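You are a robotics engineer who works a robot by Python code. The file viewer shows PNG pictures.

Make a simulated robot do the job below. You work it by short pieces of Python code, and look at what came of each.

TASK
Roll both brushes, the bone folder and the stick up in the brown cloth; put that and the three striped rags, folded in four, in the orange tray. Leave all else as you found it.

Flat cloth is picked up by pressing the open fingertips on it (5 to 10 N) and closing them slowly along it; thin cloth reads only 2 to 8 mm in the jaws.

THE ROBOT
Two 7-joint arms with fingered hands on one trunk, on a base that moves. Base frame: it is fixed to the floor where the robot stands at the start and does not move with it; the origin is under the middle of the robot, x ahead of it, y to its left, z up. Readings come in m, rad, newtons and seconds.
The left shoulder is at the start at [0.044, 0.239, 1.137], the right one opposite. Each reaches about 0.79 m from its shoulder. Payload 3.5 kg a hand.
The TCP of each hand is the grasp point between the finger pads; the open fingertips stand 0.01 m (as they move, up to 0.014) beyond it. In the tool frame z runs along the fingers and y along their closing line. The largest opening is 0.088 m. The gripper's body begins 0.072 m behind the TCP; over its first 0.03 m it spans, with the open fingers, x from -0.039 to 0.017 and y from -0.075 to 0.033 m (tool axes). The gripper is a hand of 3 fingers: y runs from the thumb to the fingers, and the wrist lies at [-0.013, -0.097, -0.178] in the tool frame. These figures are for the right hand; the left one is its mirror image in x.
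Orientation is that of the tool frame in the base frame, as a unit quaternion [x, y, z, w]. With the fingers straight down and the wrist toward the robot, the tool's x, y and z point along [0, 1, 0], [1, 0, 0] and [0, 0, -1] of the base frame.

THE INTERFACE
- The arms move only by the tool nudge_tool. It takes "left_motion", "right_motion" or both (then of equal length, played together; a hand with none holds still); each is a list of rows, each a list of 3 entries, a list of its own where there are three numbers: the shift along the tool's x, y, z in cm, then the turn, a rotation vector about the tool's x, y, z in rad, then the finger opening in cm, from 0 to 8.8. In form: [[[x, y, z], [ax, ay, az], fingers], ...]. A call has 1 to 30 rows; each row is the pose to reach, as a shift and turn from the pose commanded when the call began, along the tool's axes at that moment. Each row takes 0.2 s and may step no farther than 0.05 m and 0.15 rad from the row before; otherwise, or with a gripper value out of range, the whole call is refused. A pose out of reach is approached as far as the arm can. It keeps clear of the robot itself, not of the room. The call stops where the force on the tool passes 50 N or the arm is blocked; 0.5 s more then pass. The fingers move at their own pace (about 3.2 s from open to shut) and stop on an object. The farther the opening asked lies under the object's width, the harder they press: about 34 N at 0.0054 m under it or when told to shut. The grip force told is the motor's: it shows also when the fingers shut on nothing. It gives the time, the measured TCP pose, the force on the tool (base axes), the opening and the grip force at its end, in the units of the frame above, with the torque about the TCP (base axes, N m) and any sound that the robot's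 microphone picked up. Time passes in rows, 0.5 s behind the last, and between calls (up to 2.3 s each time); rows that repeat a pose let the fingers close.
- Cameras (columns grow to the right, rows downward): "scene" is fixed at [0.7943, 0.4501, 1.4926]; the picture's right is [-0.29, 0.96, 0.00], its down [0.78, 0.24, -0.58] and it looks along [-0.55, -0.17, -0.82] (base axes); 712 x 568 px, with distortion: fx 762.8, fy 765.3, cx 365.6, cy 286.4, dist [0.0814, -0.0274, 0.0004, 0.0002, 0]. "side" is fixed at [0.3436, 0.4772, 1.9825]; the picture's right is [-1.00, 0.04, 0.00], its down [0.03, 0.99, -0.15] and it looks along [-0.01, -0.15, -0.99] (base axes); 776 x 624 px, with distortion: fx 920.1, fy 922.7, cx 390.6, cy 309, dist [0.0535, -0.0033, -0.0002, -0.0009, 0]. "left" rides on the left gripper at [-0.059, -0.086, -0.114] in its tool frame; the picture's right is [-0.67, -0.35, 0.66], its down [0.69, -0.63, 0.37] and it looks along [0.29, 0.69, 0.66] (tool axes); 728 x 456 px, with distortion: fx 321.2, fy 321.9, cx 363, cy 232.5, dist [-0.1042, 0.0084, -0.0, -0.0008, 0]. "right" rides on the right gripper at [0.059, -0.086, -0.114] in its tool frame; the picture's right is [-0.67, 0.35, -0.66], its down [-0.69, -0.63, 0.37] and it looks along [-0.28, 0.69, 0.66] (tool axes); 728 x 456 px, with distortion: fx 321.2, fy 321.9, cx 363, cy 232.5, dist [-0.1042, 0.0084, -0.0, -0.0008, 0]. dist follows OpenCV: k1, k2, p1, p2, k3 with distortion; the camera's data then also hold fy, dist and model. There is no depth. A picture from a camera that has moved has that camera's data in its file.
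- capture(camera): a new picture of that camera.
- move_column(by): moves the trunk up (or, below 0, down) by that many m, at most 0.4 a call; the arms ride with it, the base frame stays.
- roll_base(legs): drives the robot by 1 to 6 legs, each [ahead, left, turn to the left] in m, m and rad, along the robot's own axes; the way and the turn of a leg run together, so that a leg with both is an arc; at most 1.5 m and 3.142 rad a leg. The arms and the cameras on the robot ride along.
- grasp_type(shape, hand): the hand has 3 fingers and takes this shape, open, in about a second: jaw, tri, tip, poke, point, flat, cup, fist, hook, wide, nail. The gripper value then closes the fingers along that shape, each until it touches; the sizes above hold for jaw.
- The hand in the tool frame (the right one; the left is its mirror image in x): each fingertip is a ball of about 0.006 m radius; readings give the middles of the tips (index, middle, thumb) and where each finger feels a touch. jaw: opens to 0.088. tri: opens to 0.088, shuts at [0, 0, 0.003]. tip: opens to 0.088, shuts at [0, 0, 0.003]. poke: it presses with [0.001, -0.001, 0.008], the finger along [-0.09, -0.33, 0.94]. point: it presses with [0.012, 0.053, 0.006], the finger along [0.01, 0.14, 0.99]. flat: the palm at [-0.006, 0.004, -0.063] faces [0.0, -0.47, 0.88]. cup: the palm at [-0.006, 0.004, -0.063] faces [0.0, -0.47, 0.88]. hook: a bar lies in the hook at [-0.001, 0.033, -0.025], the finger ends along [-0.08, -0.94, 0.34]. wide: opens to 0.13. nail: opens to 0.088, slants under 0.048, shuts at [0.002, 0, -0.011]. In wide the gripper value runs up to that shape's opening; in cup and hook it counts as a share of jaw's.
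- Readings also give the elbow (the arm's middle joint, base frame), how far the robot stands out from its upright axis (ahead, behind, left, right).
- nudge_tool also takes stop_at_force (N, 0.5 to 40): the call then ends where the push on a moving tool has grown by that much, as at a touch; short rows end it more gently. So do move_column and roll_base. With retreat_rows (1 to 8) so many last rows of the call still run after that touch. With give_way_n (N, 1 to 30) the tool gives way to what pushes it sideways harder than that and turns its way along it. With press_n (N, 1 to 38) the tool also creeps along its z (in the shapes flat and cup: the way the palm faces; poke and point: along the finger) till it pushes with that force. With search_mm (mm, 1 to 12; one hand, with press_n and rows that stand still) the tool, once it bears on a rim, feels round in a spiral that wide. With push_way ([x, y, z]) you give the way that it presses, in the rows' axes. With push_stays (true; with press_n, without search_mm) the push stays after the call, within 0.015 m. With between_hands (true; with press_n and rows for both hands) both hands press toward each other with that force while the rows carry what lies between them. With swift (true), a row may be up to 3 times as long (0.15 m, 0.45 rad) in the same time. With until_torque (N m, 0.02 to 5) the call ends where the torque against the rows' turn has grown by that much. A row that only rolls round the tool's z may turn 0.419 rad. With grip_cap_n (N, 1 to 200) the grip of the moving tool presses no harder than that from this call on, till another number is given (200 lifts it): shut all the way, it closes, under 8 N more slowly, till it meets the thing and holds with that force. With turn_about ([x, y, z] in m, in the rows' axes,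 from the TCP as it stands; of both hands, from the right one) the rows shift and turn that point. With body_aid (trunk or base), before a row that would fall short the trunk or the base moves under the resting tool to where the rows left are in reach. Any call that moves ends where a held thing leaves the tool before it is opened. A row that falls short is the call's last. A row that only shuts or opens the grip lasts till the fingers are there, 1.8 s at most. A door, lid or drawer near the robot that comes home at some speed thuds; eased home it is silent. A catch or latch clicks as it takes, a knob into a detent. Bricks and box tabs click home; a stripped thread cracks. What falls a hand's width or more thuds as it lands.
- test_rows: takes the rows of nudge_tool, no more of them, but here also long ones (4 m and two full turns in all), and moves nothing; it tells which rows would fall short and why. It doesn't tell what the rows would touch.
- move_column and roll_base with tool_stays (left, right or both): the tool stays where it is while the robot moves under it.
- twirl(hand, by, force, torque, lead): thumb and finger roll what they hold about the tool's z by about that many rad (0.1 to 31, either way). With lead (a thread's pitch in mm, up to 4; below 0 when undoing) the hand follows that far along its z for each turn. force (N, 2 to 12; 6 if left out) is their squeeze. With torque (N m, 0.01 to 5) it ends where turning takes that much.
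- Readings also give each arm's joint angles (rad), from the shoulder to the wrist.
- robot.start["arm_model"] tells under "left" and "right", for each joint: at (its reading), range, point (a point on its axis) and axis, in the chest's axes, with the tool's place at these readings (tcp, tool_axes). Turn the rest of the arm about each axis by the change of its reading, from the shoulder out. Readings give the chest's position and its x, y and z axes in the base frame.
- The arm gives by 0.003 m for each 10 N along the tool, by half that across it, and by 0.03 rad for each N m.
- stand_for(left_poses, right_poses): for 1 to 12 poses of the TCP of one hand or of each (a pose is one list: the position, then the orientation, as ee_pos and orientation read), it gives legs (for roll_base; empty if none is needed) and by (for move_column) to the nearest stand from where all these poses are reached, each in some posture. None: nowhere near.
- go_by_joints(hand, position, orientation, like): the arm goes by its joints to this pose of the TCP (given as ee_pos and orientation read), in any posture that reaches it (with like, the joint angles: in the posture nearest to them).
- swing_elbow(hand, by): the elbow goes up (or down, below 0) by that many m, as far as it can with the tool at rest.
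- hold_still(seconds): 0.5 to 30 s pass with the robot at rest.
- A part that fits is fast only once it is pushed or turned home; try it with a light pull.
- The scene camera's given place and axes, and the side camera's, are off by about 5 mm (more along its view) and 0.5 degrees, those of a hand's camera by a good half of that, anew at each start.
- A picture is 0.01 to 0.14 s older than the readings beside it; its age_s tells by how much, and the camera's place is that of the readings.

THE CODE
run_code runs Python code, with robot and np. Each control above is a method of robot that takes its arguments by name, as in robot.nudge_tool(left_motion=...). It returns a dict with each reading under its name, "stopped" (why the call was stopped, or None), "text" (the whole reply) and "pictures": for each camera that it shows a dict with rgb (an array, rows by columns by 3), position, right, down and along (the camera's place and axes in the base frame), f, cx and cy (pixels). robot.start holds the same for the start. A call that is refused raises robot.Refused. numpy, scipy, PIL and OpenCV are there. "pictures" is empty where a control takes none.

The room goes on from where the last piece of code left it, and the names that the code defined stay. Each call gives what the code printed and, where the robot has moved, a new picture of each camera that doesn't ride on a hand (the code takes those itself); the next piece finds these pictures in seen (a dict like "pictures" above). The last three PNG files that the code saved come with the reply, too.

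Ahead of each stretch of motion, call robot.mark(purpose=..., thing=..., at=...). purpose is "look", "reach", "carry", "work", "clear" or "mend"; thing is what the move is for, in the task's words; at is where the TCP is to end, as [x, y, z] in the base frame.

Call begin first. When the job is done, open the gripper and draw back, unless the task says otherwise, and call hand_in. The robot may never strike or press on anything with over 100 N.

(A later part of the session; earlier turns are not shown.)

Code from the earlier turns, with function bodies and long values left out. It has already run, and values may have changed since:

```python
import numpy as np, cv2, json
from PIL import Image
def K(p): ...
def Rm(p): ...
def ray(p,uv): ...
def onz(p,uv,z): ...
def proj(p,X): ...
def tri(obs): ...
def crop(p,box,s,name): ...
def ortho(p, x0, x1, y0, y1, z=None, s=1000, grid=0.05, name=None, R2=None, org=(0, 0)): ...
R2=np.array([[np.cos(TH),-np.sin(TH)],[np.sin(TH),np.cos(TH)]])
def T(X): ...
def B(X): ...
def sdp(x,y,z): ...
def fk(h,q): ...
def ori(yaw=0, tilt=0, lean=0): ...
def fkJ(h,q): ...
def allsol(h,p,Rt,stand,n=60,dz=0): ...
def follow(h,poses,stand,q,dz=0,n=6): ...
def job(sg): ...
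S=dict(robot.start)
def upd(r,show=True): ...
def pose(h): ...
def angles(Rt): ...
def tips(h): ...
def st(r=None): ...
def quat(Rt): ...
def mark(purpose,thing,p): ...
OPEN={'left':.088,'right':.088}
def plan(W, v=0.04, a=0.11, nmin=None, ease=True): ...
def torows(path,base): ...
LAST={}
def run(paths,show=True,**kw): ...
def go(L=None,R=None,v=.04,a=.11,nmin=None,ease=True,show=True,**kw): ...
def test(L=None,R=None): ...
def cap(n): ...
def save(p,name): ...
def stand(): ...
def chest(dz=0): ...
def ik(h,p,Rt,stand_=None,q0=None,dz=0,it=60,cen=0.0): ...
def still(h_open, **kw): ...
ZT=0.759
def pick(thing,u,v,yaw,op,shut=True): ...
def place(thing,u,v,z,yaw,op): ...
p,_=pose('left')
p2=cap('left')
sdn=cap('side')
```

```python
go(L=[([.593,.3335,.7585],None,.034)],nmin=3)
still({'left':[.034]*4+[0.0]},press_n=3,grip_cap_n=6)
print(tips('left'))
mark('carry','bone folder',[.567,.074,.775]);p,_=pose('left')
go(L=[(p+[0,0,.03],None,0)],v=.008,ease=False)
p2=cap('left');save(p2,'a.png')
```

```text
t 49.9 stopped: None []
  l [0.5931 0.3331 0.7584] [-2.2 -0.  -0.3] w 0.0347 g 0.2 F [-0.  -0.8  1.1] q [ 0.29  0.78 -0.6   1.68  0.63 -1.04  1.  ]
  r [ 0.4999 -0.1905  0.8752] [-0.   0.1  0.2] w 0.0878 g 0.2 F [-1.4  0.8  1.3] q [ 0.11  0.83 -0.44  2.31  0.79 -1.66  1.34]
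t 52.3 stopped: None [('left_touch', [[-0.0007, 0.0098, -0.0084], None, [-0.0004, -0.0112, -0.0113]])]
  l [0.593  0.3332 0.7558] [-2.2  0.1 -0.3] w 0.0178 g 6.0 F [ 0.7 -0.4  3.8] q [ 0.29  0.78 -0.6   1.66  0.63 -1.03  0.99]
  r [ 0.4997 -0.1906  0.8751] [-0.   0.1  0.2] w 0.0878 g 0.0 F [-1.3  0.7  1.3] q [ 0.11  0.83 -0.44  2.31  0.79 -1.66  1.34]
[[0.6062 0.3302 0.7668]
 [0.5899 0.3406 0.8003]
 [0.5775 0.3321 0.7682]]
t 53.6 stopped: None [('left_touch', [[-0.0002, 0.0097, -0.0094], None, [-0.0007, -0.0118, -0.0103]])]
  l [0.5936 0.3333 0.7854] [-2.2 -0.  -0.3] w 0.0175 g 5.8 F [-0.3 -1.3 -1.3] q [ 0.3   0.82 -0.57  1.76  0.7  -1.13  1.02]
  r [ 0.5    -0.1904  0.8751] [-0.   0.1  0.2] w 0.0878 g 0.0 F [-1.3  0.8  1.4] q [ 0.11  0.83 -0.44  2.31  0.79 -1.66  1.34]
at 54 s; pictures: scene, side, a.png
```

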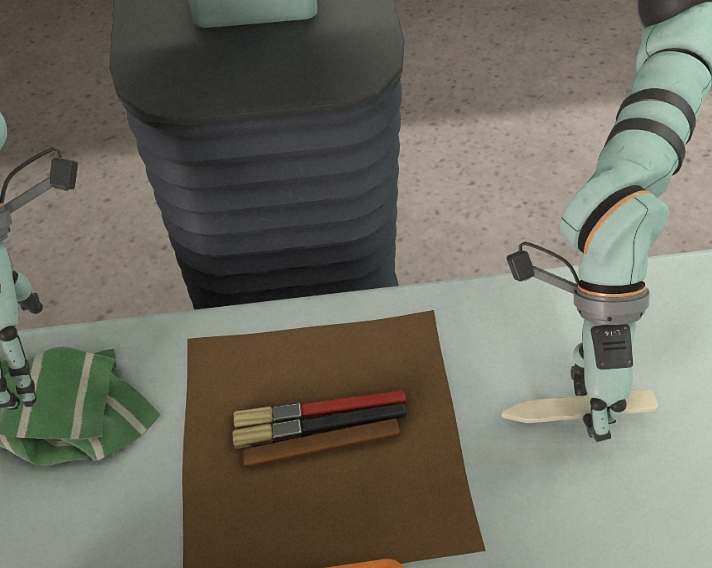

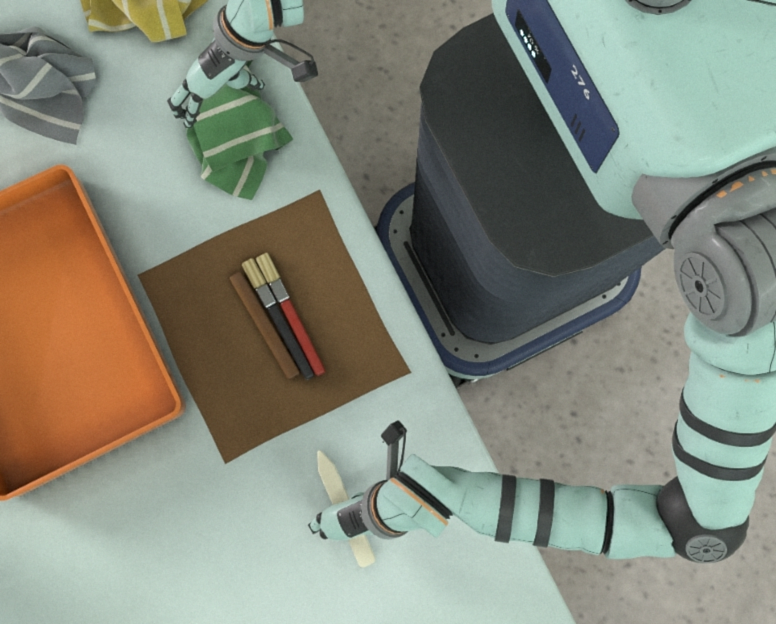

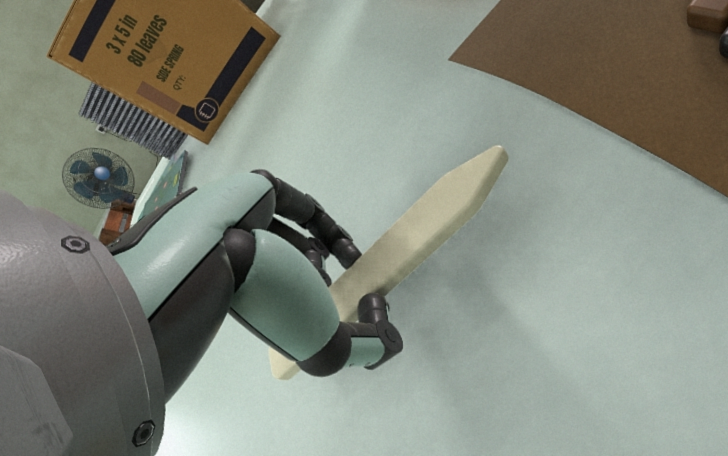

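```python
go(L=[([.58,.2,.805],ori(0),0),([.566,.079,.793],ori(2),0),([.566,.0745,.7735],None,0)],nmin=[3,3,3],v=.035)
mark('clear','bone folder',[.50,.16,.81]);still({'left':[.034]})
go(L=[([.566,.0745,.80],None,.05),([.48,.17,.815],ori(),.07)],nmin=[2,3])
r=upd(robot.grasp_type(shape='jaw',hand='left'));OPEN['left']=.088
p2=cap('left');save(p2,'a.png')
sdn=cap('side');ortho(sdn,0.40,0.74,-0.12,0.3,z=ZT+.01,s=2200,name='b.png',R2=R2,grid=0.02);
```

```text
t 56.3 stopped: None [('left_touch', [[-0.0007, 0.0102, -0.0092], None, [-0.0011, -0.0114, -0.0103]])]
  l [0.5645 0.0739 0.7746] [1.6 0.  0.3] w 0.0175 g 6.2 F [ 0.9 -1.1  1.9] q [ 0.44  0.18 -0.82  1.62  0.33 -1.6   1.49]
  r [ 0.4999 -0.1914  0.8749] [-0.   0.1  0.2] w 0.0878 g 0.0 F [-0.4 -0.4  0.2] q [ 0.11  0.83 -0.44  2.31  0.79 -1.66  1.34]
t 57.6 stopped: None []
  l [0.5645 0.0739 0.7749] [ 1.6 -0.   0.4] w 0.0336 g 0.0 F [ 0.9 -1.1  2.4] q [ 0.44  0.18 -0.82  1.62  0.33 -1.6   1.49]
  r [ 0.5    -0.1913  0.8749] [-0.   0.1  0.2] w 0.0878 g 0.1 F [-0.4 -0.5  0.2] q [ 0.11  0.83 -0.44  2.31  0.79 -1.66  1.34]
t 59.8 stopped: None []
  l [0.4799 0.17   0.8152] [ 0.2  0.1 -0.3] w 0.0703 g 0.1 F [-0.3 -2.5  0.4] q [ 0.17  0.47 -0.76  2.15  0.44 -1.77  1.47]
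  r [ 0.5    -0.191   0.8748] [-0.   0.1  0.2] w 0.0878 g 0.1 F [-0.5 -0.4  1.5] q [ 0.11  0.83 -0.44  2.31  0.79 -1.66  1.34]
t 60.7 stopped: None []
  l [0.48   0.1696 0.8152] [ 0.2 -0.  -0.3] w 0.0773 g 0.1 F [-0.8 -1.6  0.5] q [ 0.17  0.47 -0.76  2.15  0.44 -1.77  1.47]
  r [ 0.5    -0.1908  0.875 ] [-0.   0.1  0.2] w 0.0878 g 0.0 F [-0.8  0.   2.3] q [ 0.11  0.83 -0.44  2.31  0.79 -1.66  1.34]
at 62 s; pictures: scene, side, a.png, b.png
```

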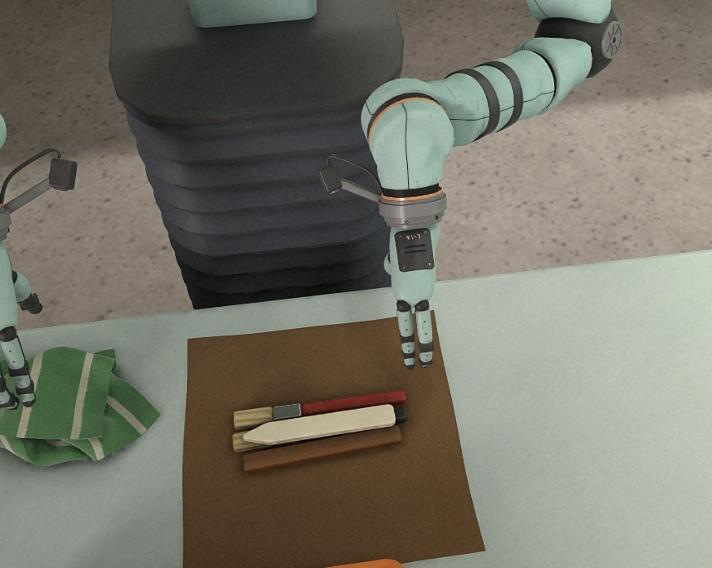

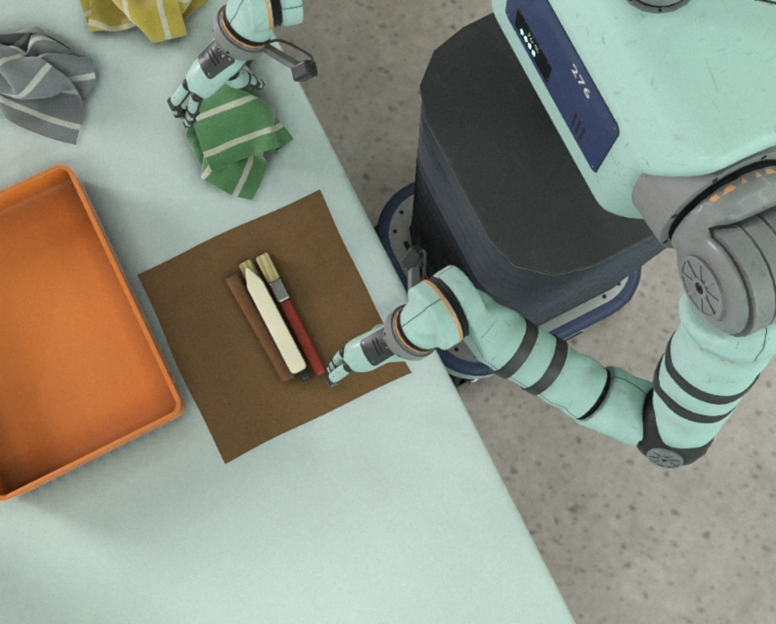

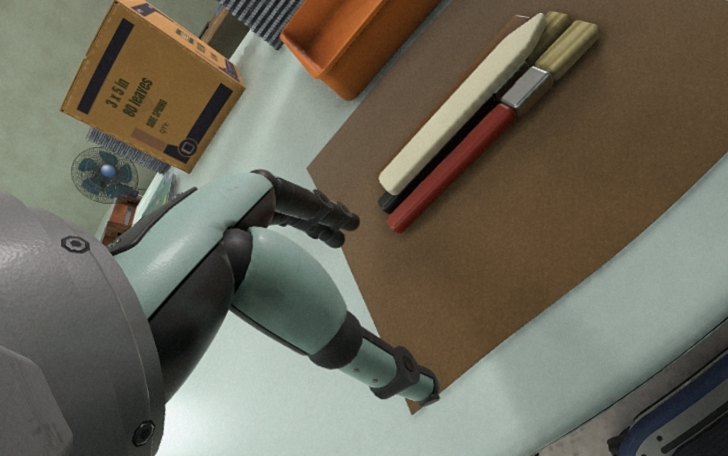

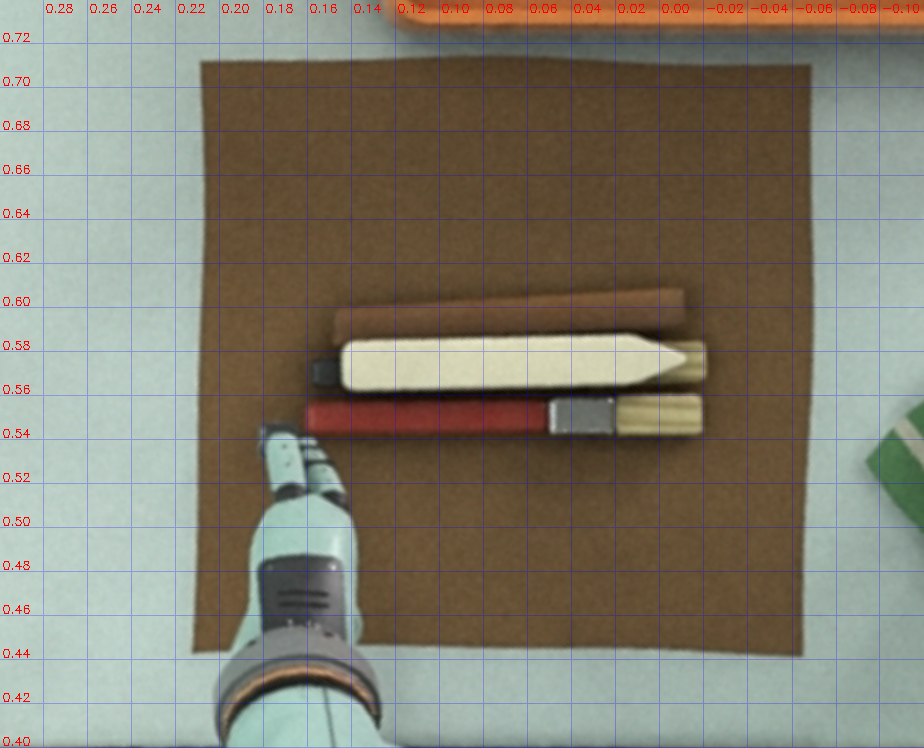

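```python
mark('reach','brown cloth',[.47,.165,.772])
go(L=[([.474,.167,.80],ori(),.032),([.471,.165,.782],None,.032)],R=[([.475,-.06,.835],ori(),.032),([.469,-.025,.782],None,.032)],nmin=[6,4])
def over(p,pts,col=(255,0,0)):
    im=np.ascontiguousarray(p['rgb'].copy())
    for uv in proj(p,B(pts)): cv2.circle(im,(int(round(uv[0])),int(round(uv[1]))),2,col,-1)
    return im
def handview(z=None,name='a.png',box=(230,110,530,400),s=2):
    ims=[]
    for h in('left','right'):
        p=cap(h);t=tips(h);d=t.copy();d[:,2]=ZT+.002 if z is None else z
        im=over(p,t);pp=dict(p,rgb=im);im=over(pp,d,(0,255,255))
        b=box if h=='left' else (728-box[2],box[1],728-box[0],box[3])
        ims.append(cv2.resize(im[b[1]:b[3],b[0]:b[2]],None,fx=s,fy=s,interpolation=cv2.INTER_CUBIC))
    Image.fromarray(np.hstack(ims)).save(name)
handview()
a=ortho(cap('left'),0.41,0.56,0.09,0.24,z=ZT+.002,s=3000,R2=R2,grid=0.02);b=ortho(cap('right'),0.41,0.56,-0.10,0.05,z=ZT+.002,s=3000,R2=R2,grid=0.02)
Image.fromarray(np.hstack([a,b])).save('b.png');print(tips('left'),tips('right'))
```

```text
t 65.9 stopped: None []
  l [0.4704 0.1655 0.7816] [-0.3 -0.1  0.2] w 0.0318 g 0.1 F [ 0.2 -0.7  0.7] q [ 0.15  0.49 -0.84  2.07  0.34 -1.63  1.49]
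  r [ 0.4685 -0.0245  0.7816] [-0.   0.1  0.2] w 0.0318 g 0.0 F [-2.  -0.4  1.1] q [ 0.2   0.38 -0.9   2.01  0.3  -1.72  1.55]
[[0.492  0.1608 0.7792]
 [0.4923 0.174  0.7772]
 [0.447  0.1659 0.7796]] [[ 0.4904 -0.0196  0.7788]
 [ 0.4903 -0.0336  0.7786]
 [ 0.4461 -0.0245  0.7785]]
at 66 s; pictures: scene, side, a.png, b.png
```

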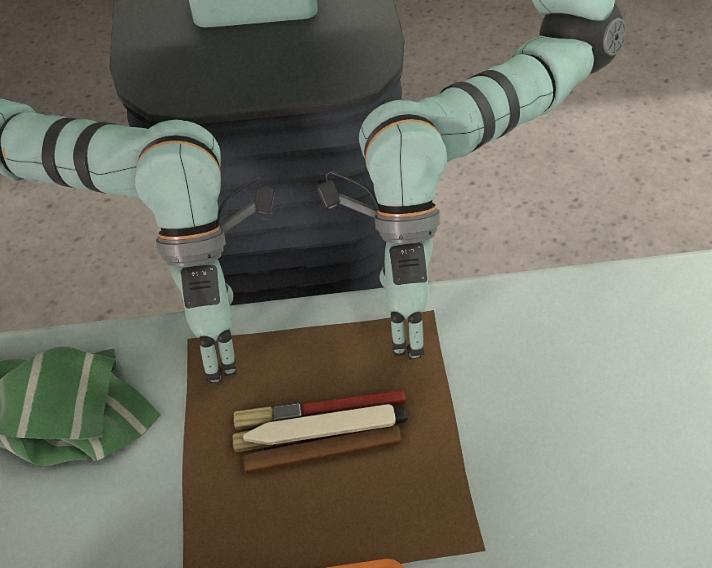

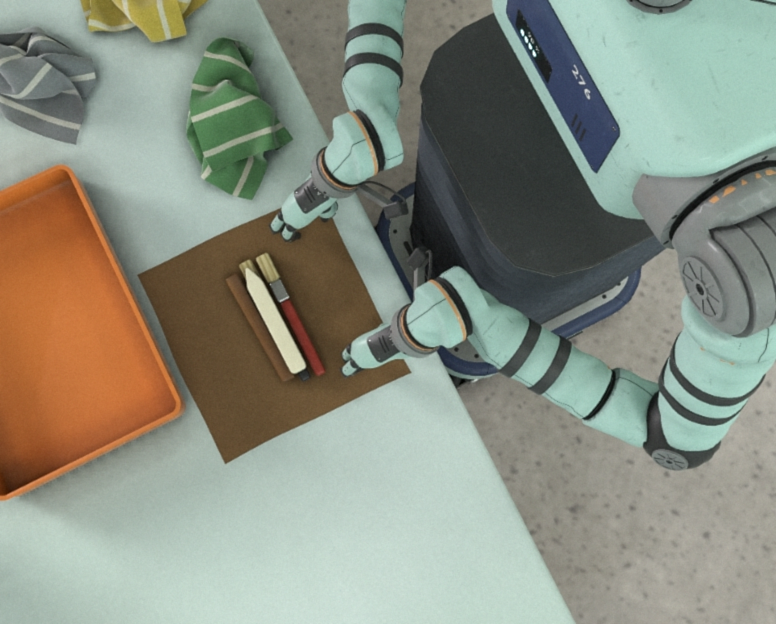

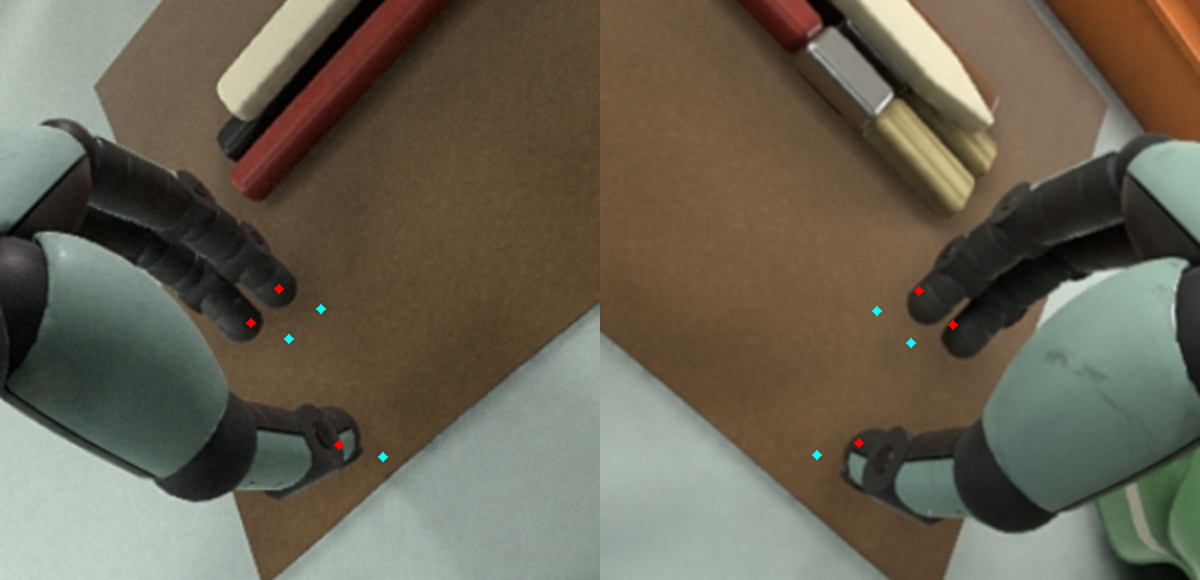

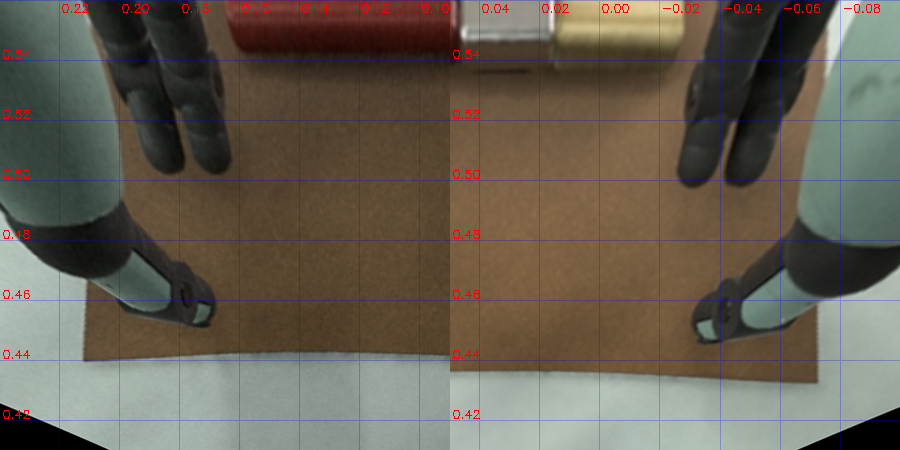

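```python
def cap(n):
    p=dict(robot.capture(camera=n)['pictures'][n])
    if n=='side': p['position']=p['position']+B([-.003,0,0])
    if n=='right': p['position']=p['position']+B(pose('right')[1]@np.array([.003,.0035,0]))
    return p
mark('work','brown cloth',[.473,.165,.771])
go(L=[([.473,.165,.7735],ori(),.032)],R=[([.470,-.025,.7735],ori(),.032)],nmin=2)
seq=[.032]*4+list(np.linspace(.028,0,8))+[0]
r=still({'left':seq,'right':seq},press_n=7,grip_cap_n=25)
print(r['text'][-300:]);print(tips('left'),tips('right'))
handview()
```

```text
t 67.1 stopped: None []
  l [0.4737 0.1651 0.7736] [ 0.1  0.2 -0.1] w 0.0318 g 0.1 F [0.3 0.2 2.2] q [ 0.16  0.49 -0.85  2.04  0.31 -1.6   1.49]
  r [ 0.4707 -0.0253  0.774 ] [-0.   0.1 -0.3] w 0.0318 g 0.1 F [-0.4  1.2  0.5] q [ 0.21  0.4  -0.92  1.99  0.3  -1.68  1.57]
t 69.0 stopped: stopped in row 5 (left hand): the held thing left the tool; the commanded pose is now the measured one []
  l [0.4733 0.1648 0.7709] [ 0.1  0.3 -0. ] w 0.0248 g 0.0 F [-0.9  0.5  6.8] q [ 0.16  0.49 -0.85  2.03  0.3  -1.59  1.49]
  r [ 0.4705 -0.0249  0.7681] [-0.   0.2 -0.3] w 0.0164 g 10.0 F [0.3 1.3 2.7] q [ 0.21  0.4  -0.93  1.97  0.28 -1.65  1.57]
ng: [0.0951, 0.0973, 0.432]
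stands out: [0.4, 0.26, 0.43, 0.4]
chest position: [0.0868, 0.0955, 1.2173]
chest axes: [[0.9054, 0.4185, -0.0711], [-0.4196, 0.9077, -0.0001], [0.0645, 0.0299, 0.9975]]
stopped in row 5 (left hand): the held thing left the tool; the commanded pose is now the measured one
[[0.4921 0.1596 0.7677]
 [0.4933 0.1745 0.7682]
 [0.4559 0.1648 0.7687]] [[ 0.4802 -0.0203  0.7673]
 [ 0.4833 -0.0331  0.7656]
 [ 0.4681 -0.0239  0.7694]]
at 70 s; pictures: scene, side, a.png
```

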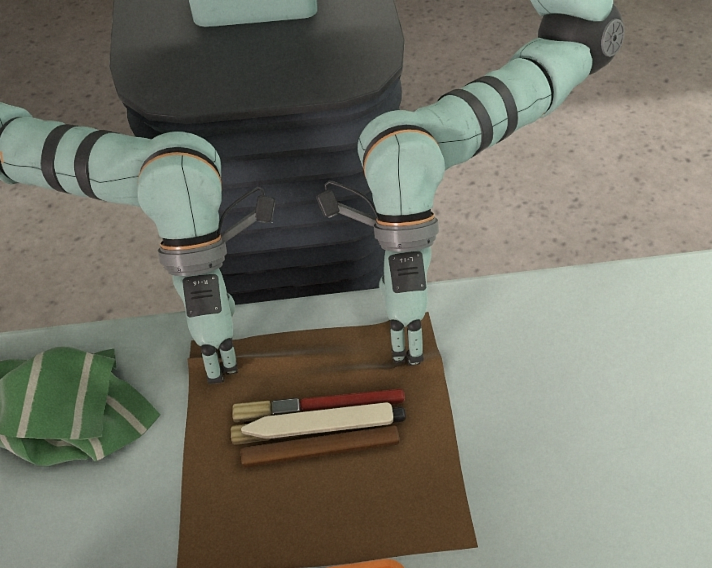

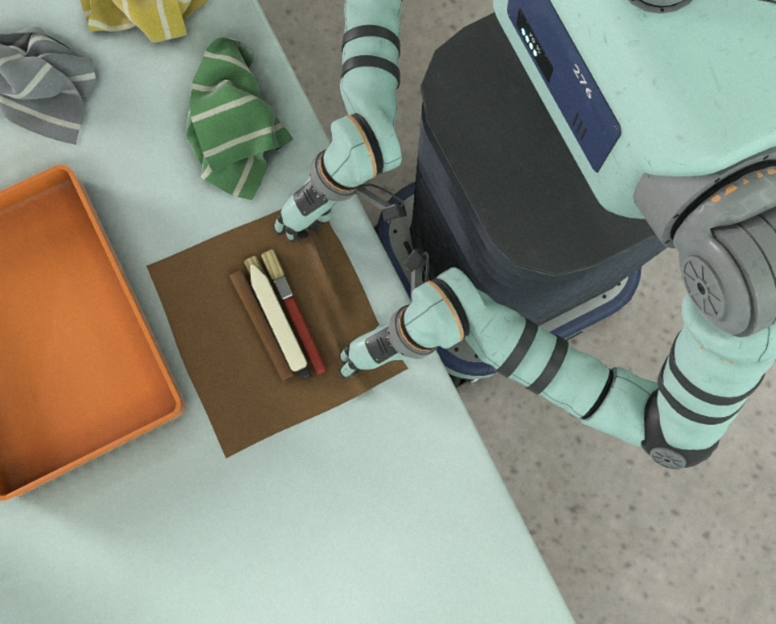

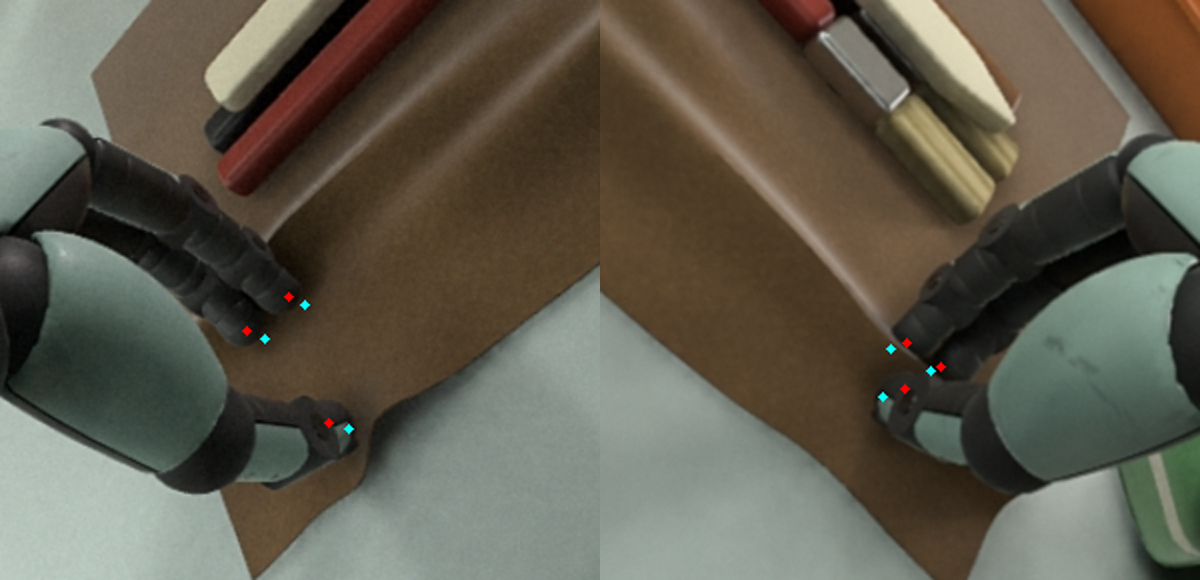

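```python
print(LAST['r']['text'][:1500])
seq=[.021,.017,.013,.008,.004,0,0]
r=still({'left':seq,'right':[0]*len(seq)},press_n=7,grip_cap_n=25)
print(r['text'][-200:]);print(tips('left'),tips('right'))
handview()
```

```text
t: 69.0
left_ee_pos: [0.3607, 0.348, 0.7709]
left_orientation: [0.538, 0.843, 0.002, 0.001]
left_contact_force: [-1.0, 0.1, 6.8]
left_mean force: [0.87, 0.59, 3.17]
left_ft_torque: [-0.03, 0.06, 0.05]
left_gripper_width: 0.0248
left_finger_force: 0.0
left_shape: jaw
left_fingertips: [[-0.0052, 0.0187, 0.0033], [0.0097, 0.02, 0.0028], [0.0001, -0.0175, 0.0021]]
left_joint angles: [0.159, 0.489, -0.85, 2.026, 0.304, -1.59, 1.494]
left_elbow: [0.017, 0.46, 0.942]
right_ee_pos: [0.4376, 0.1746, 0.7681]
right_orientation: [0.539, 0.842, 0.003, -0.001]
right_contact_force: [-0.3, 1.3, 2.7]
right_mean force: [-1.1, 0.58, 2.8]
right_ft_torque: [-0.16, -0.1, 0.02]
right_gripper_width: 0.0164
right_finger_force: 10.0
right_shape: jaw
right_fingertips: [[0.0046, 0.0097, 0.0009], [-0.0082, 0.0128, 0.0025], [0.001, -0.0024, -0.0013]]
right_joint angles: [0.211, 0.401, -0.927, 1.967, 0.283, -1.653, 1.573]
right_elbow: [0.322, -0.164, 0.935]
left joints allow a turn about the tool's z of: [1.396, -1.047]
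right joints allow a turn about the tool's z of: [0.873, -1.396]
trunk travel left (down, up): [-0.293, 0.162]
robot x, y, heading: [0.0951, 0.0973, 0.432]
stands out: [0.4, 0.26, 0.43, 0.4]
chest position: [0.0868, 0.0955, 1.2173]
chest axes: [[0.9054, 0.4185, -0.0711], [-0.4196, 0.9077, -0.0001], [0.0645, 0.0299, 0.9975]]
stopped in row 5 (left hand): the held thing left the tool; the commanded pose is now the measured one
t 82.2 stopped: None [('right_touch', [[0.0074, 0.0076, 0.0085], None, None])]
  l [0.473  0.1634 0.7697] [-0.   0.4  0.2] w 0.0046 g 25.0 F [ 1.1 -5.1  7.4] q [ 0.16  0.48 -0.85  2.02  0.3  -1.58  1.49]
  r [ 0.4708 -0.0243  0.7685] [-0.   0.4 -0.5] w 0.0053 g 25.0 F [1.8 2.6 8.8] q [ 0.21  0.4  -0.93  1.97  0.28 -1.65  1.57]
eading: [0.0951, 0.0973, 0.432]
stands out: [0.39, 0.26, 0.43, 0.4]
chest position: [0.0867, 0.095, 1.2174]
chest axes: [[0.9055, 0.4185, -0.0708], [-0.4195, 0.9077, 0.0002], [0.0643, 0.0295, 0.9975]]
[[0.479  0.1572 0.7679]
 [0.479  0.174  0.7676]
 [0.4727 0.1646 0.7705]] [[ 0.479  -0.0208  0.7667]
 [ 0.4767 -0.0328  0.7666]
 [ 0.4694 -0.0234  0.7684]]
at 83 s; pictures: scene, side, a.png
```

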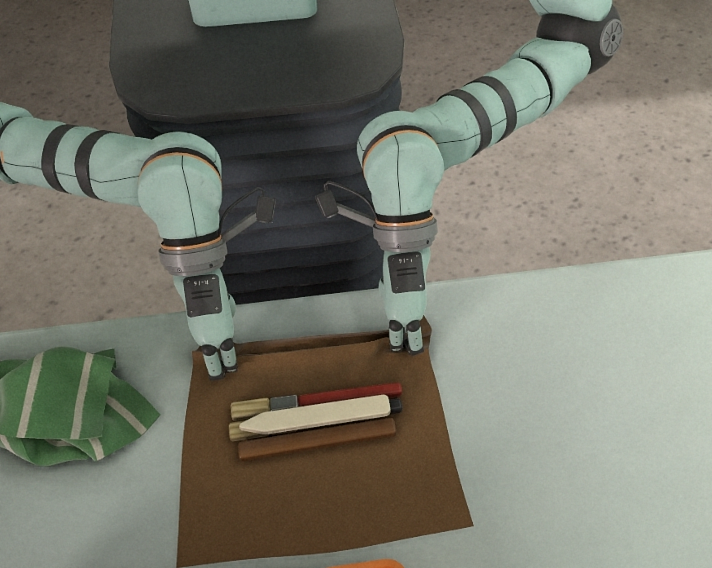

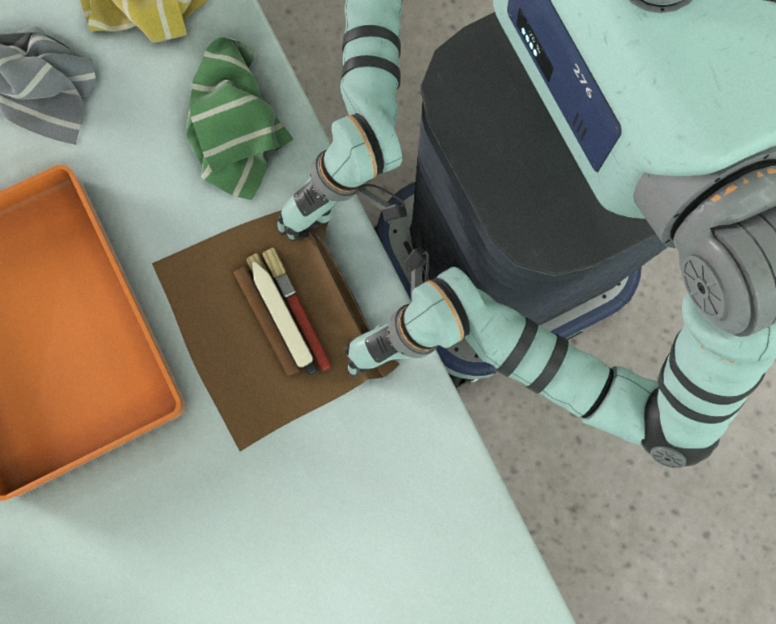

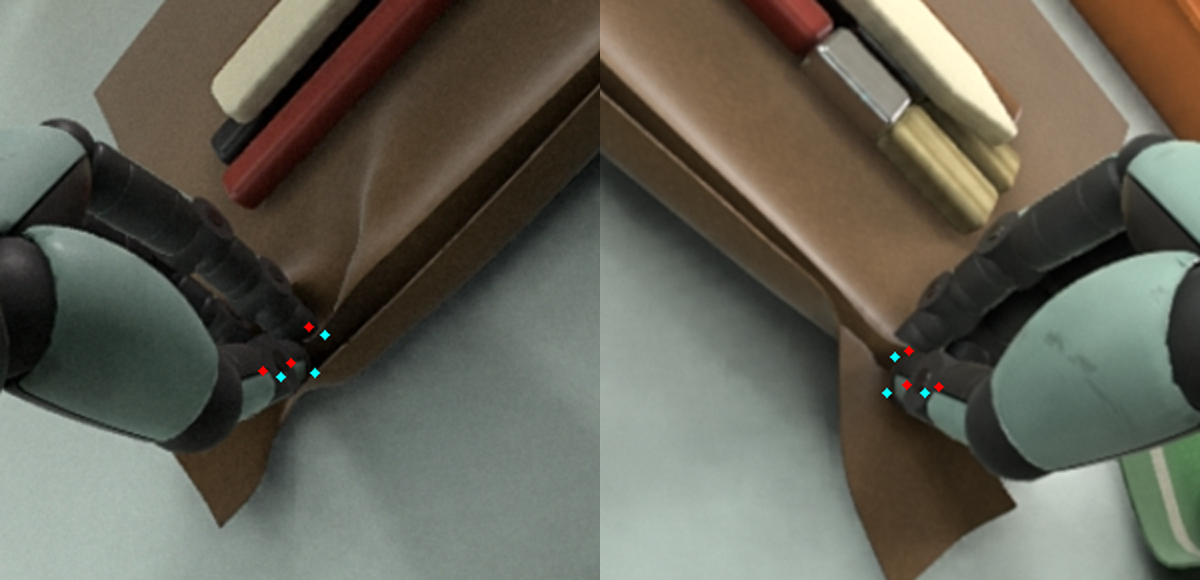

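```python
sdn=cap('side');ortho(sdn,0.40,0.74,-0.12,0.3,z=ZT+.01,s=2200,name='b.png',R2=R2,grid=0.02);
mark('work','brown cloth',[.575,.163,.79])
def both(wp,vl,vr,lean=0):
    return dict(L=[([u,vl,z],ori(0,t,lean),o) for u,z,t,o in wp],R=[([u,vr,z],ori(0,t,-lean),o) for u,z,t,o in wp])
go(**both([(.479,.79,0,0),(.497,.810,-5,0),(.525,.819,-15,0)],.1635,-.0243),v=.012)
handview(box=(180,40,580,440),s=1.5)
```

```text
t 84.9 stopped: None []
  l [0.5254 0.1647 0.8159] [  0.3 -15.3  -0.3] w 0.0 g 24.9 F [-1.7 -3.3  0.2] q [ 0.35  0.33 -0.58  1.9   0.85 -2.01  1.41]
  r [ 0.5247 -0.0232  0.8158] [  0.1 -15.5  -0.2] w 0.0046 g 25.0 F [-0.8  2.9  1.3] q [ 0.39  0.23 -0.62  1.84  0.8  -2.04  1.45]
at 85 s; pictures: scene, side, b.png, a.png
```

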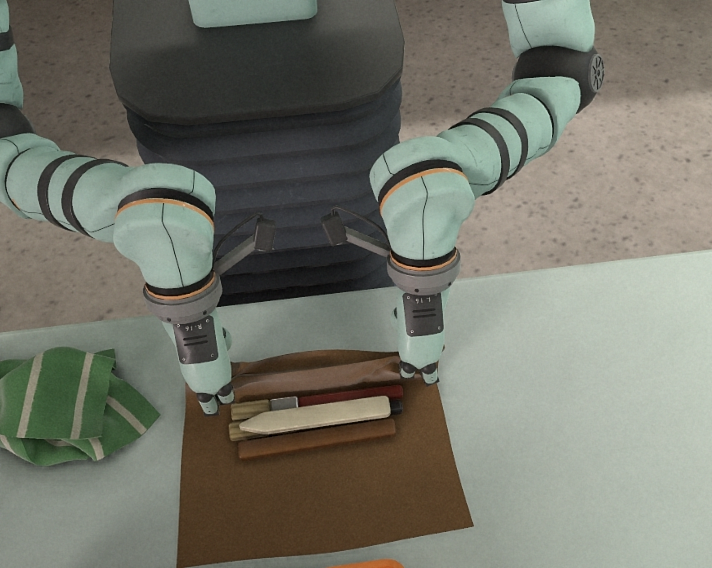

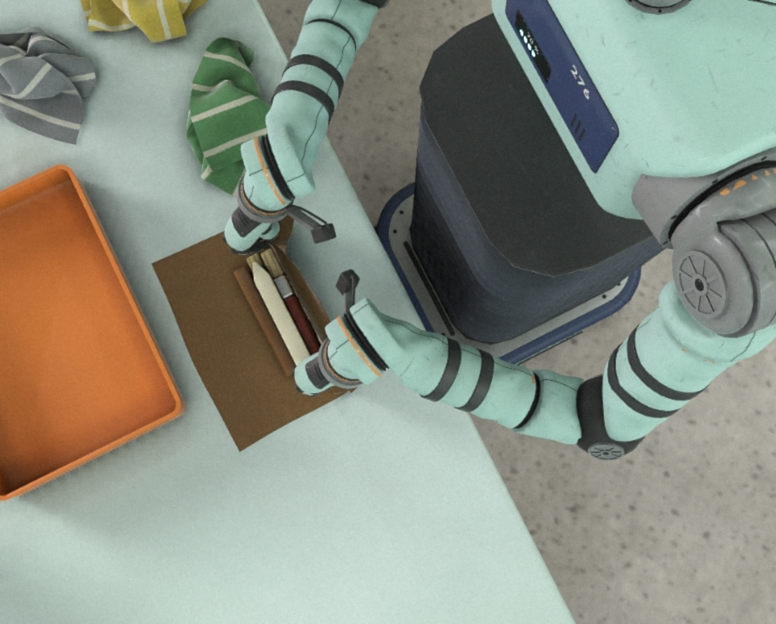

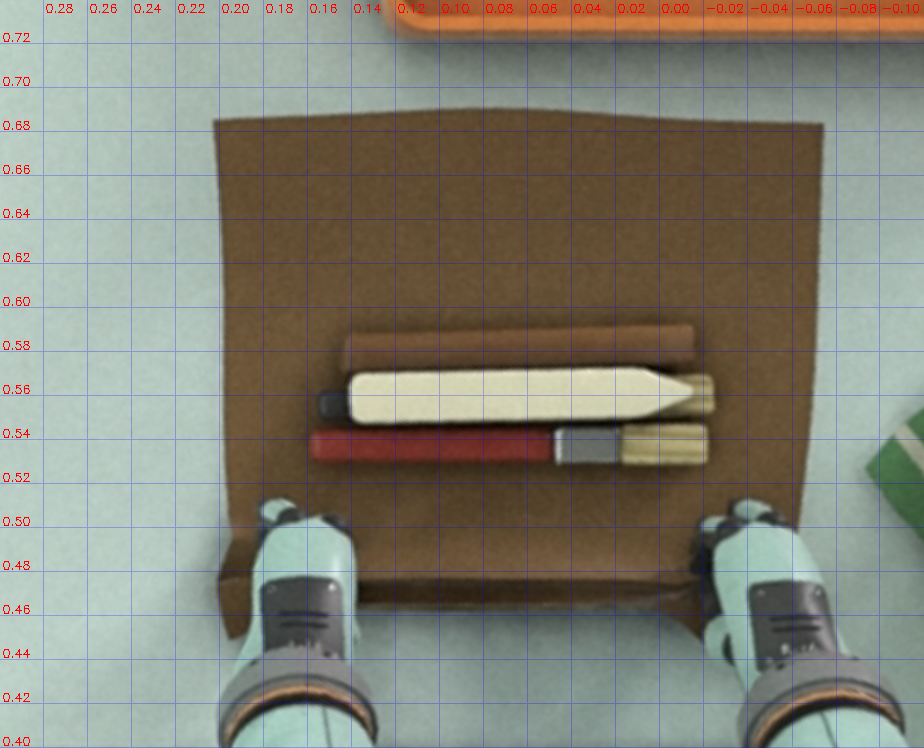

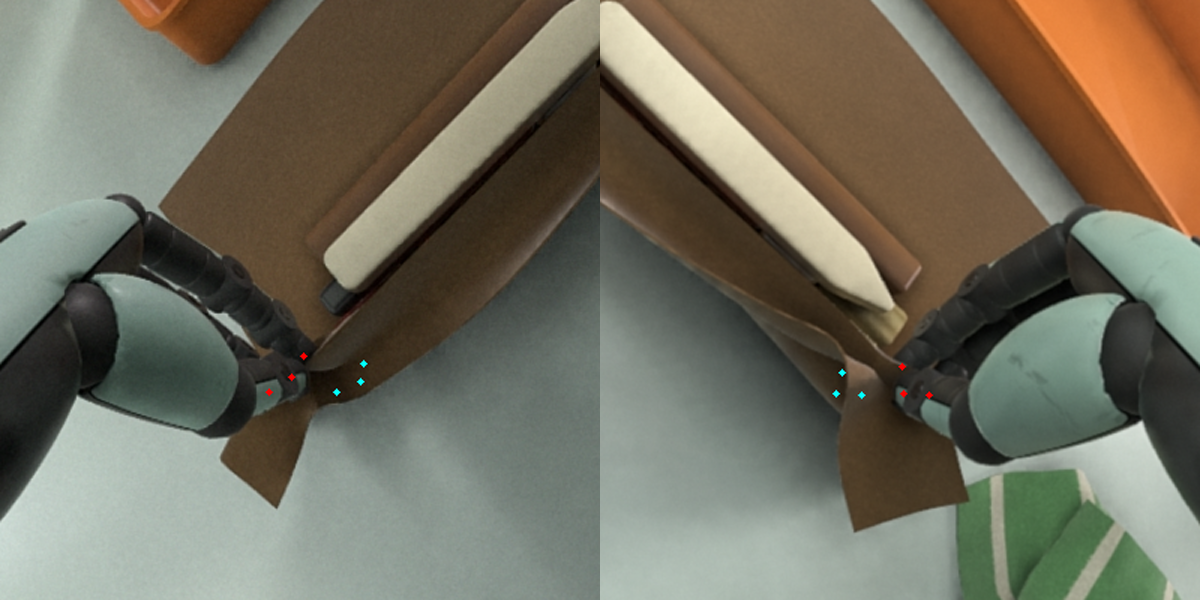

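```python
go(**both([(.557,.813,-25,0),(.586,.799,-35,0),(.601,.779,-40,0)],.1645,-.0235),v=.012)
handview(box=(180,40,580,440),s=1.5)
sdn=cap('side');ortho(sdn,0.40,0.74,-0.12,0.3,z=ZT+.015,s=2200,name='b.png',R2=R2,grid=0.02);
```

```text
t 87.1 stopped: None []
  l [0.602  0.1634 0.7793] [ -0.1 -40.    0.1] w 0.0 g 24.8 F [ 0.  -4.2  2.7] q [ 0.76  0.18 -0.45  1.06  1.15 -2.    1.16]
  r [ 0.6018 -0.0241  0.7798] [ -0.3 -39.9   0.5] w 0.0042 g 25.0 F [-1.6  6.9 -0.1] q [ 0.83  0.15 -0.57  0.99  1.18 -1.93  1.22]
at 90 s; pictures: scene, side, a.png, b.png
```

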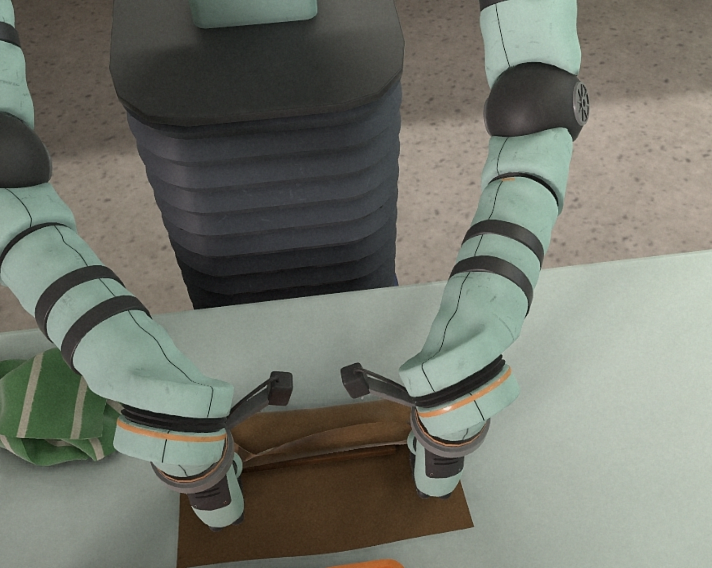

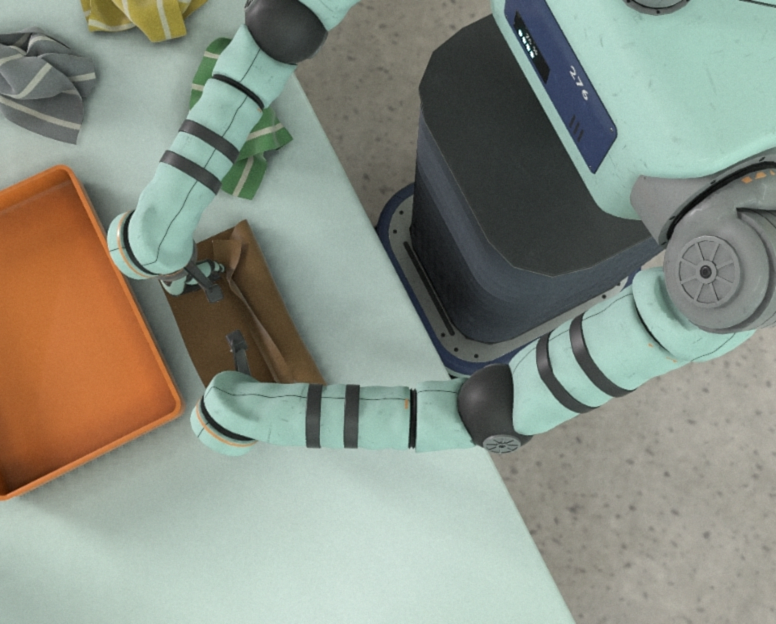

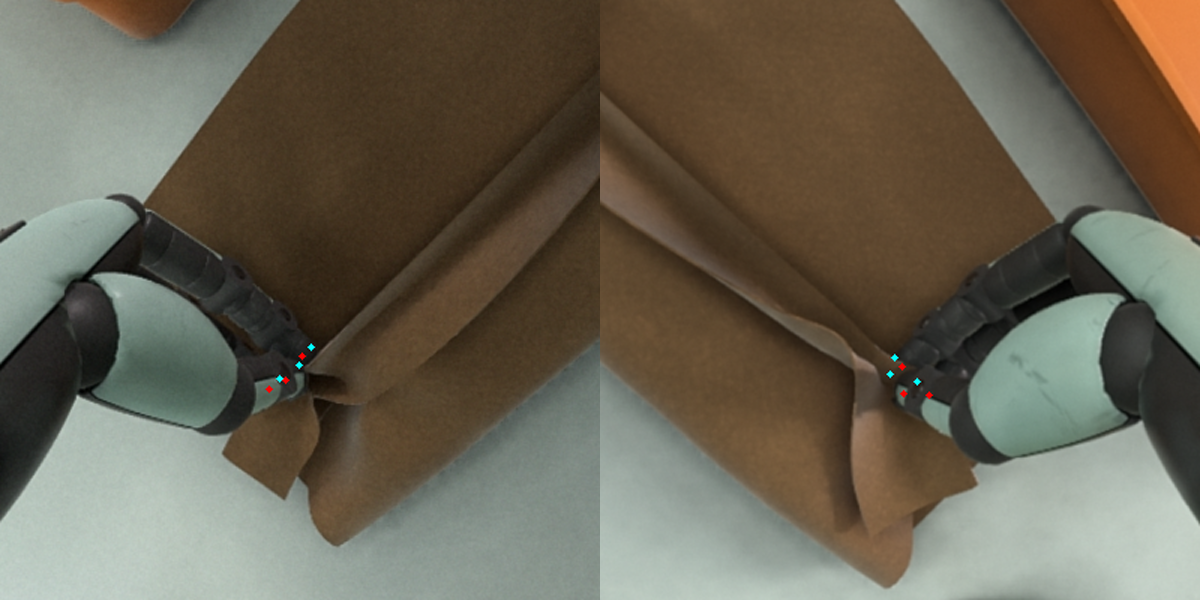

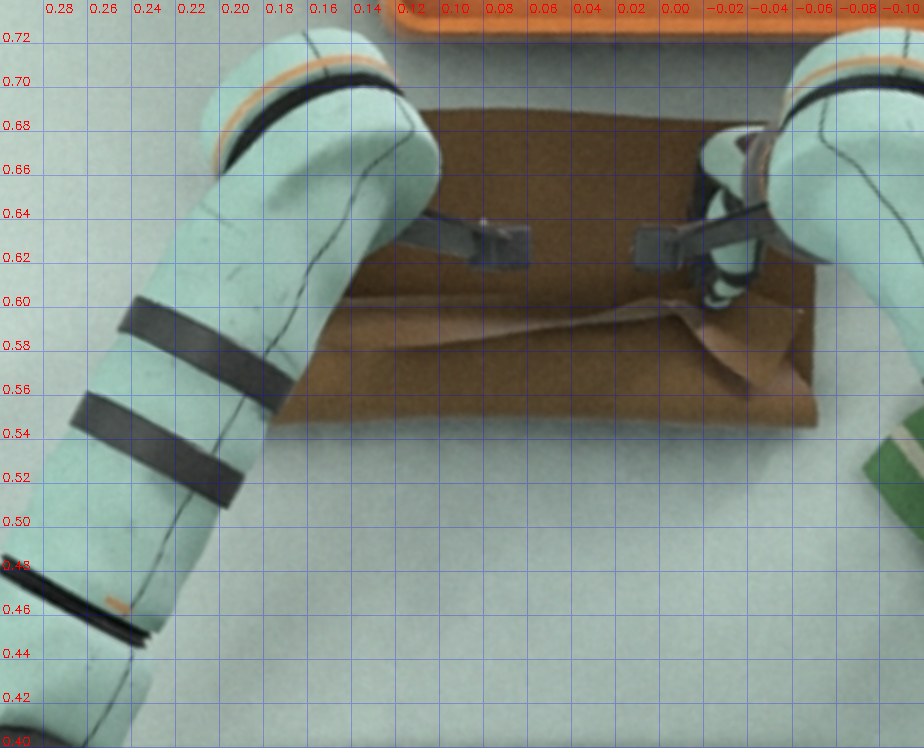

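```python
mark('clear','brown cloth',[.60,.15,.83])
go(**both([(.607,.785,-40,.022),(.618,.81,-32,.05)],.1645,-.0235),nmin=[4,3])
go(L=[([.595,.15,.835],ori(0,-5,12),.08)],R=[([.595,-.015,.835],ori(0,-5,-12),.08)])
save(cap('left'),'a.png');save(cap('right'),'c.png')
sdn=cap('side');ortho(sdn,0.40,0.74,-0.12,0.3,z=ZT+.015,s=2200,name='b.png',R2=R2,grid=0.02);
```

```text
t 93.3 stopped: None []
  l [0.6172 0.1659 0.8093] [ -0.1 -31.7   0. ] w 0.0508 g 0.1 F [ 0.2  0.2 -0.3] q [ 0.72  0.23 -0.45  1.25  1.11 -2.01  1.21]
  r [ 0.6183 -0.0244  0.81  ] [ -0.1 -31.7   0. ] w 0.049 g 0.1 F [-0.6 -0.2  1. ] q [ 0.82  0.22 -0.61  1.18  1.16 -1.93  1.3 ]
t 95.0 stopped: None []
  l [0.5952 0.15   0.8357] [ 0.1 -5.4 11.9] w 0.0801 g 0.1 F [0.7 0.1 0.1] q [ 0.4   0.34 -0.49  1.8   0.74 -1.61  1.24]
  r [ 0.5948 -0.0149  0.8353] [  0.1  -4.9 -12.1] w 0.0801 g 0.0 F [ 0.  -0.1 -0.9] q [ 0.5   0.37 -0.65  1.77  0.73 -1.58  1.4 ]
at 95 s; pictures: scene, side, a.png, c.png, b.png
```

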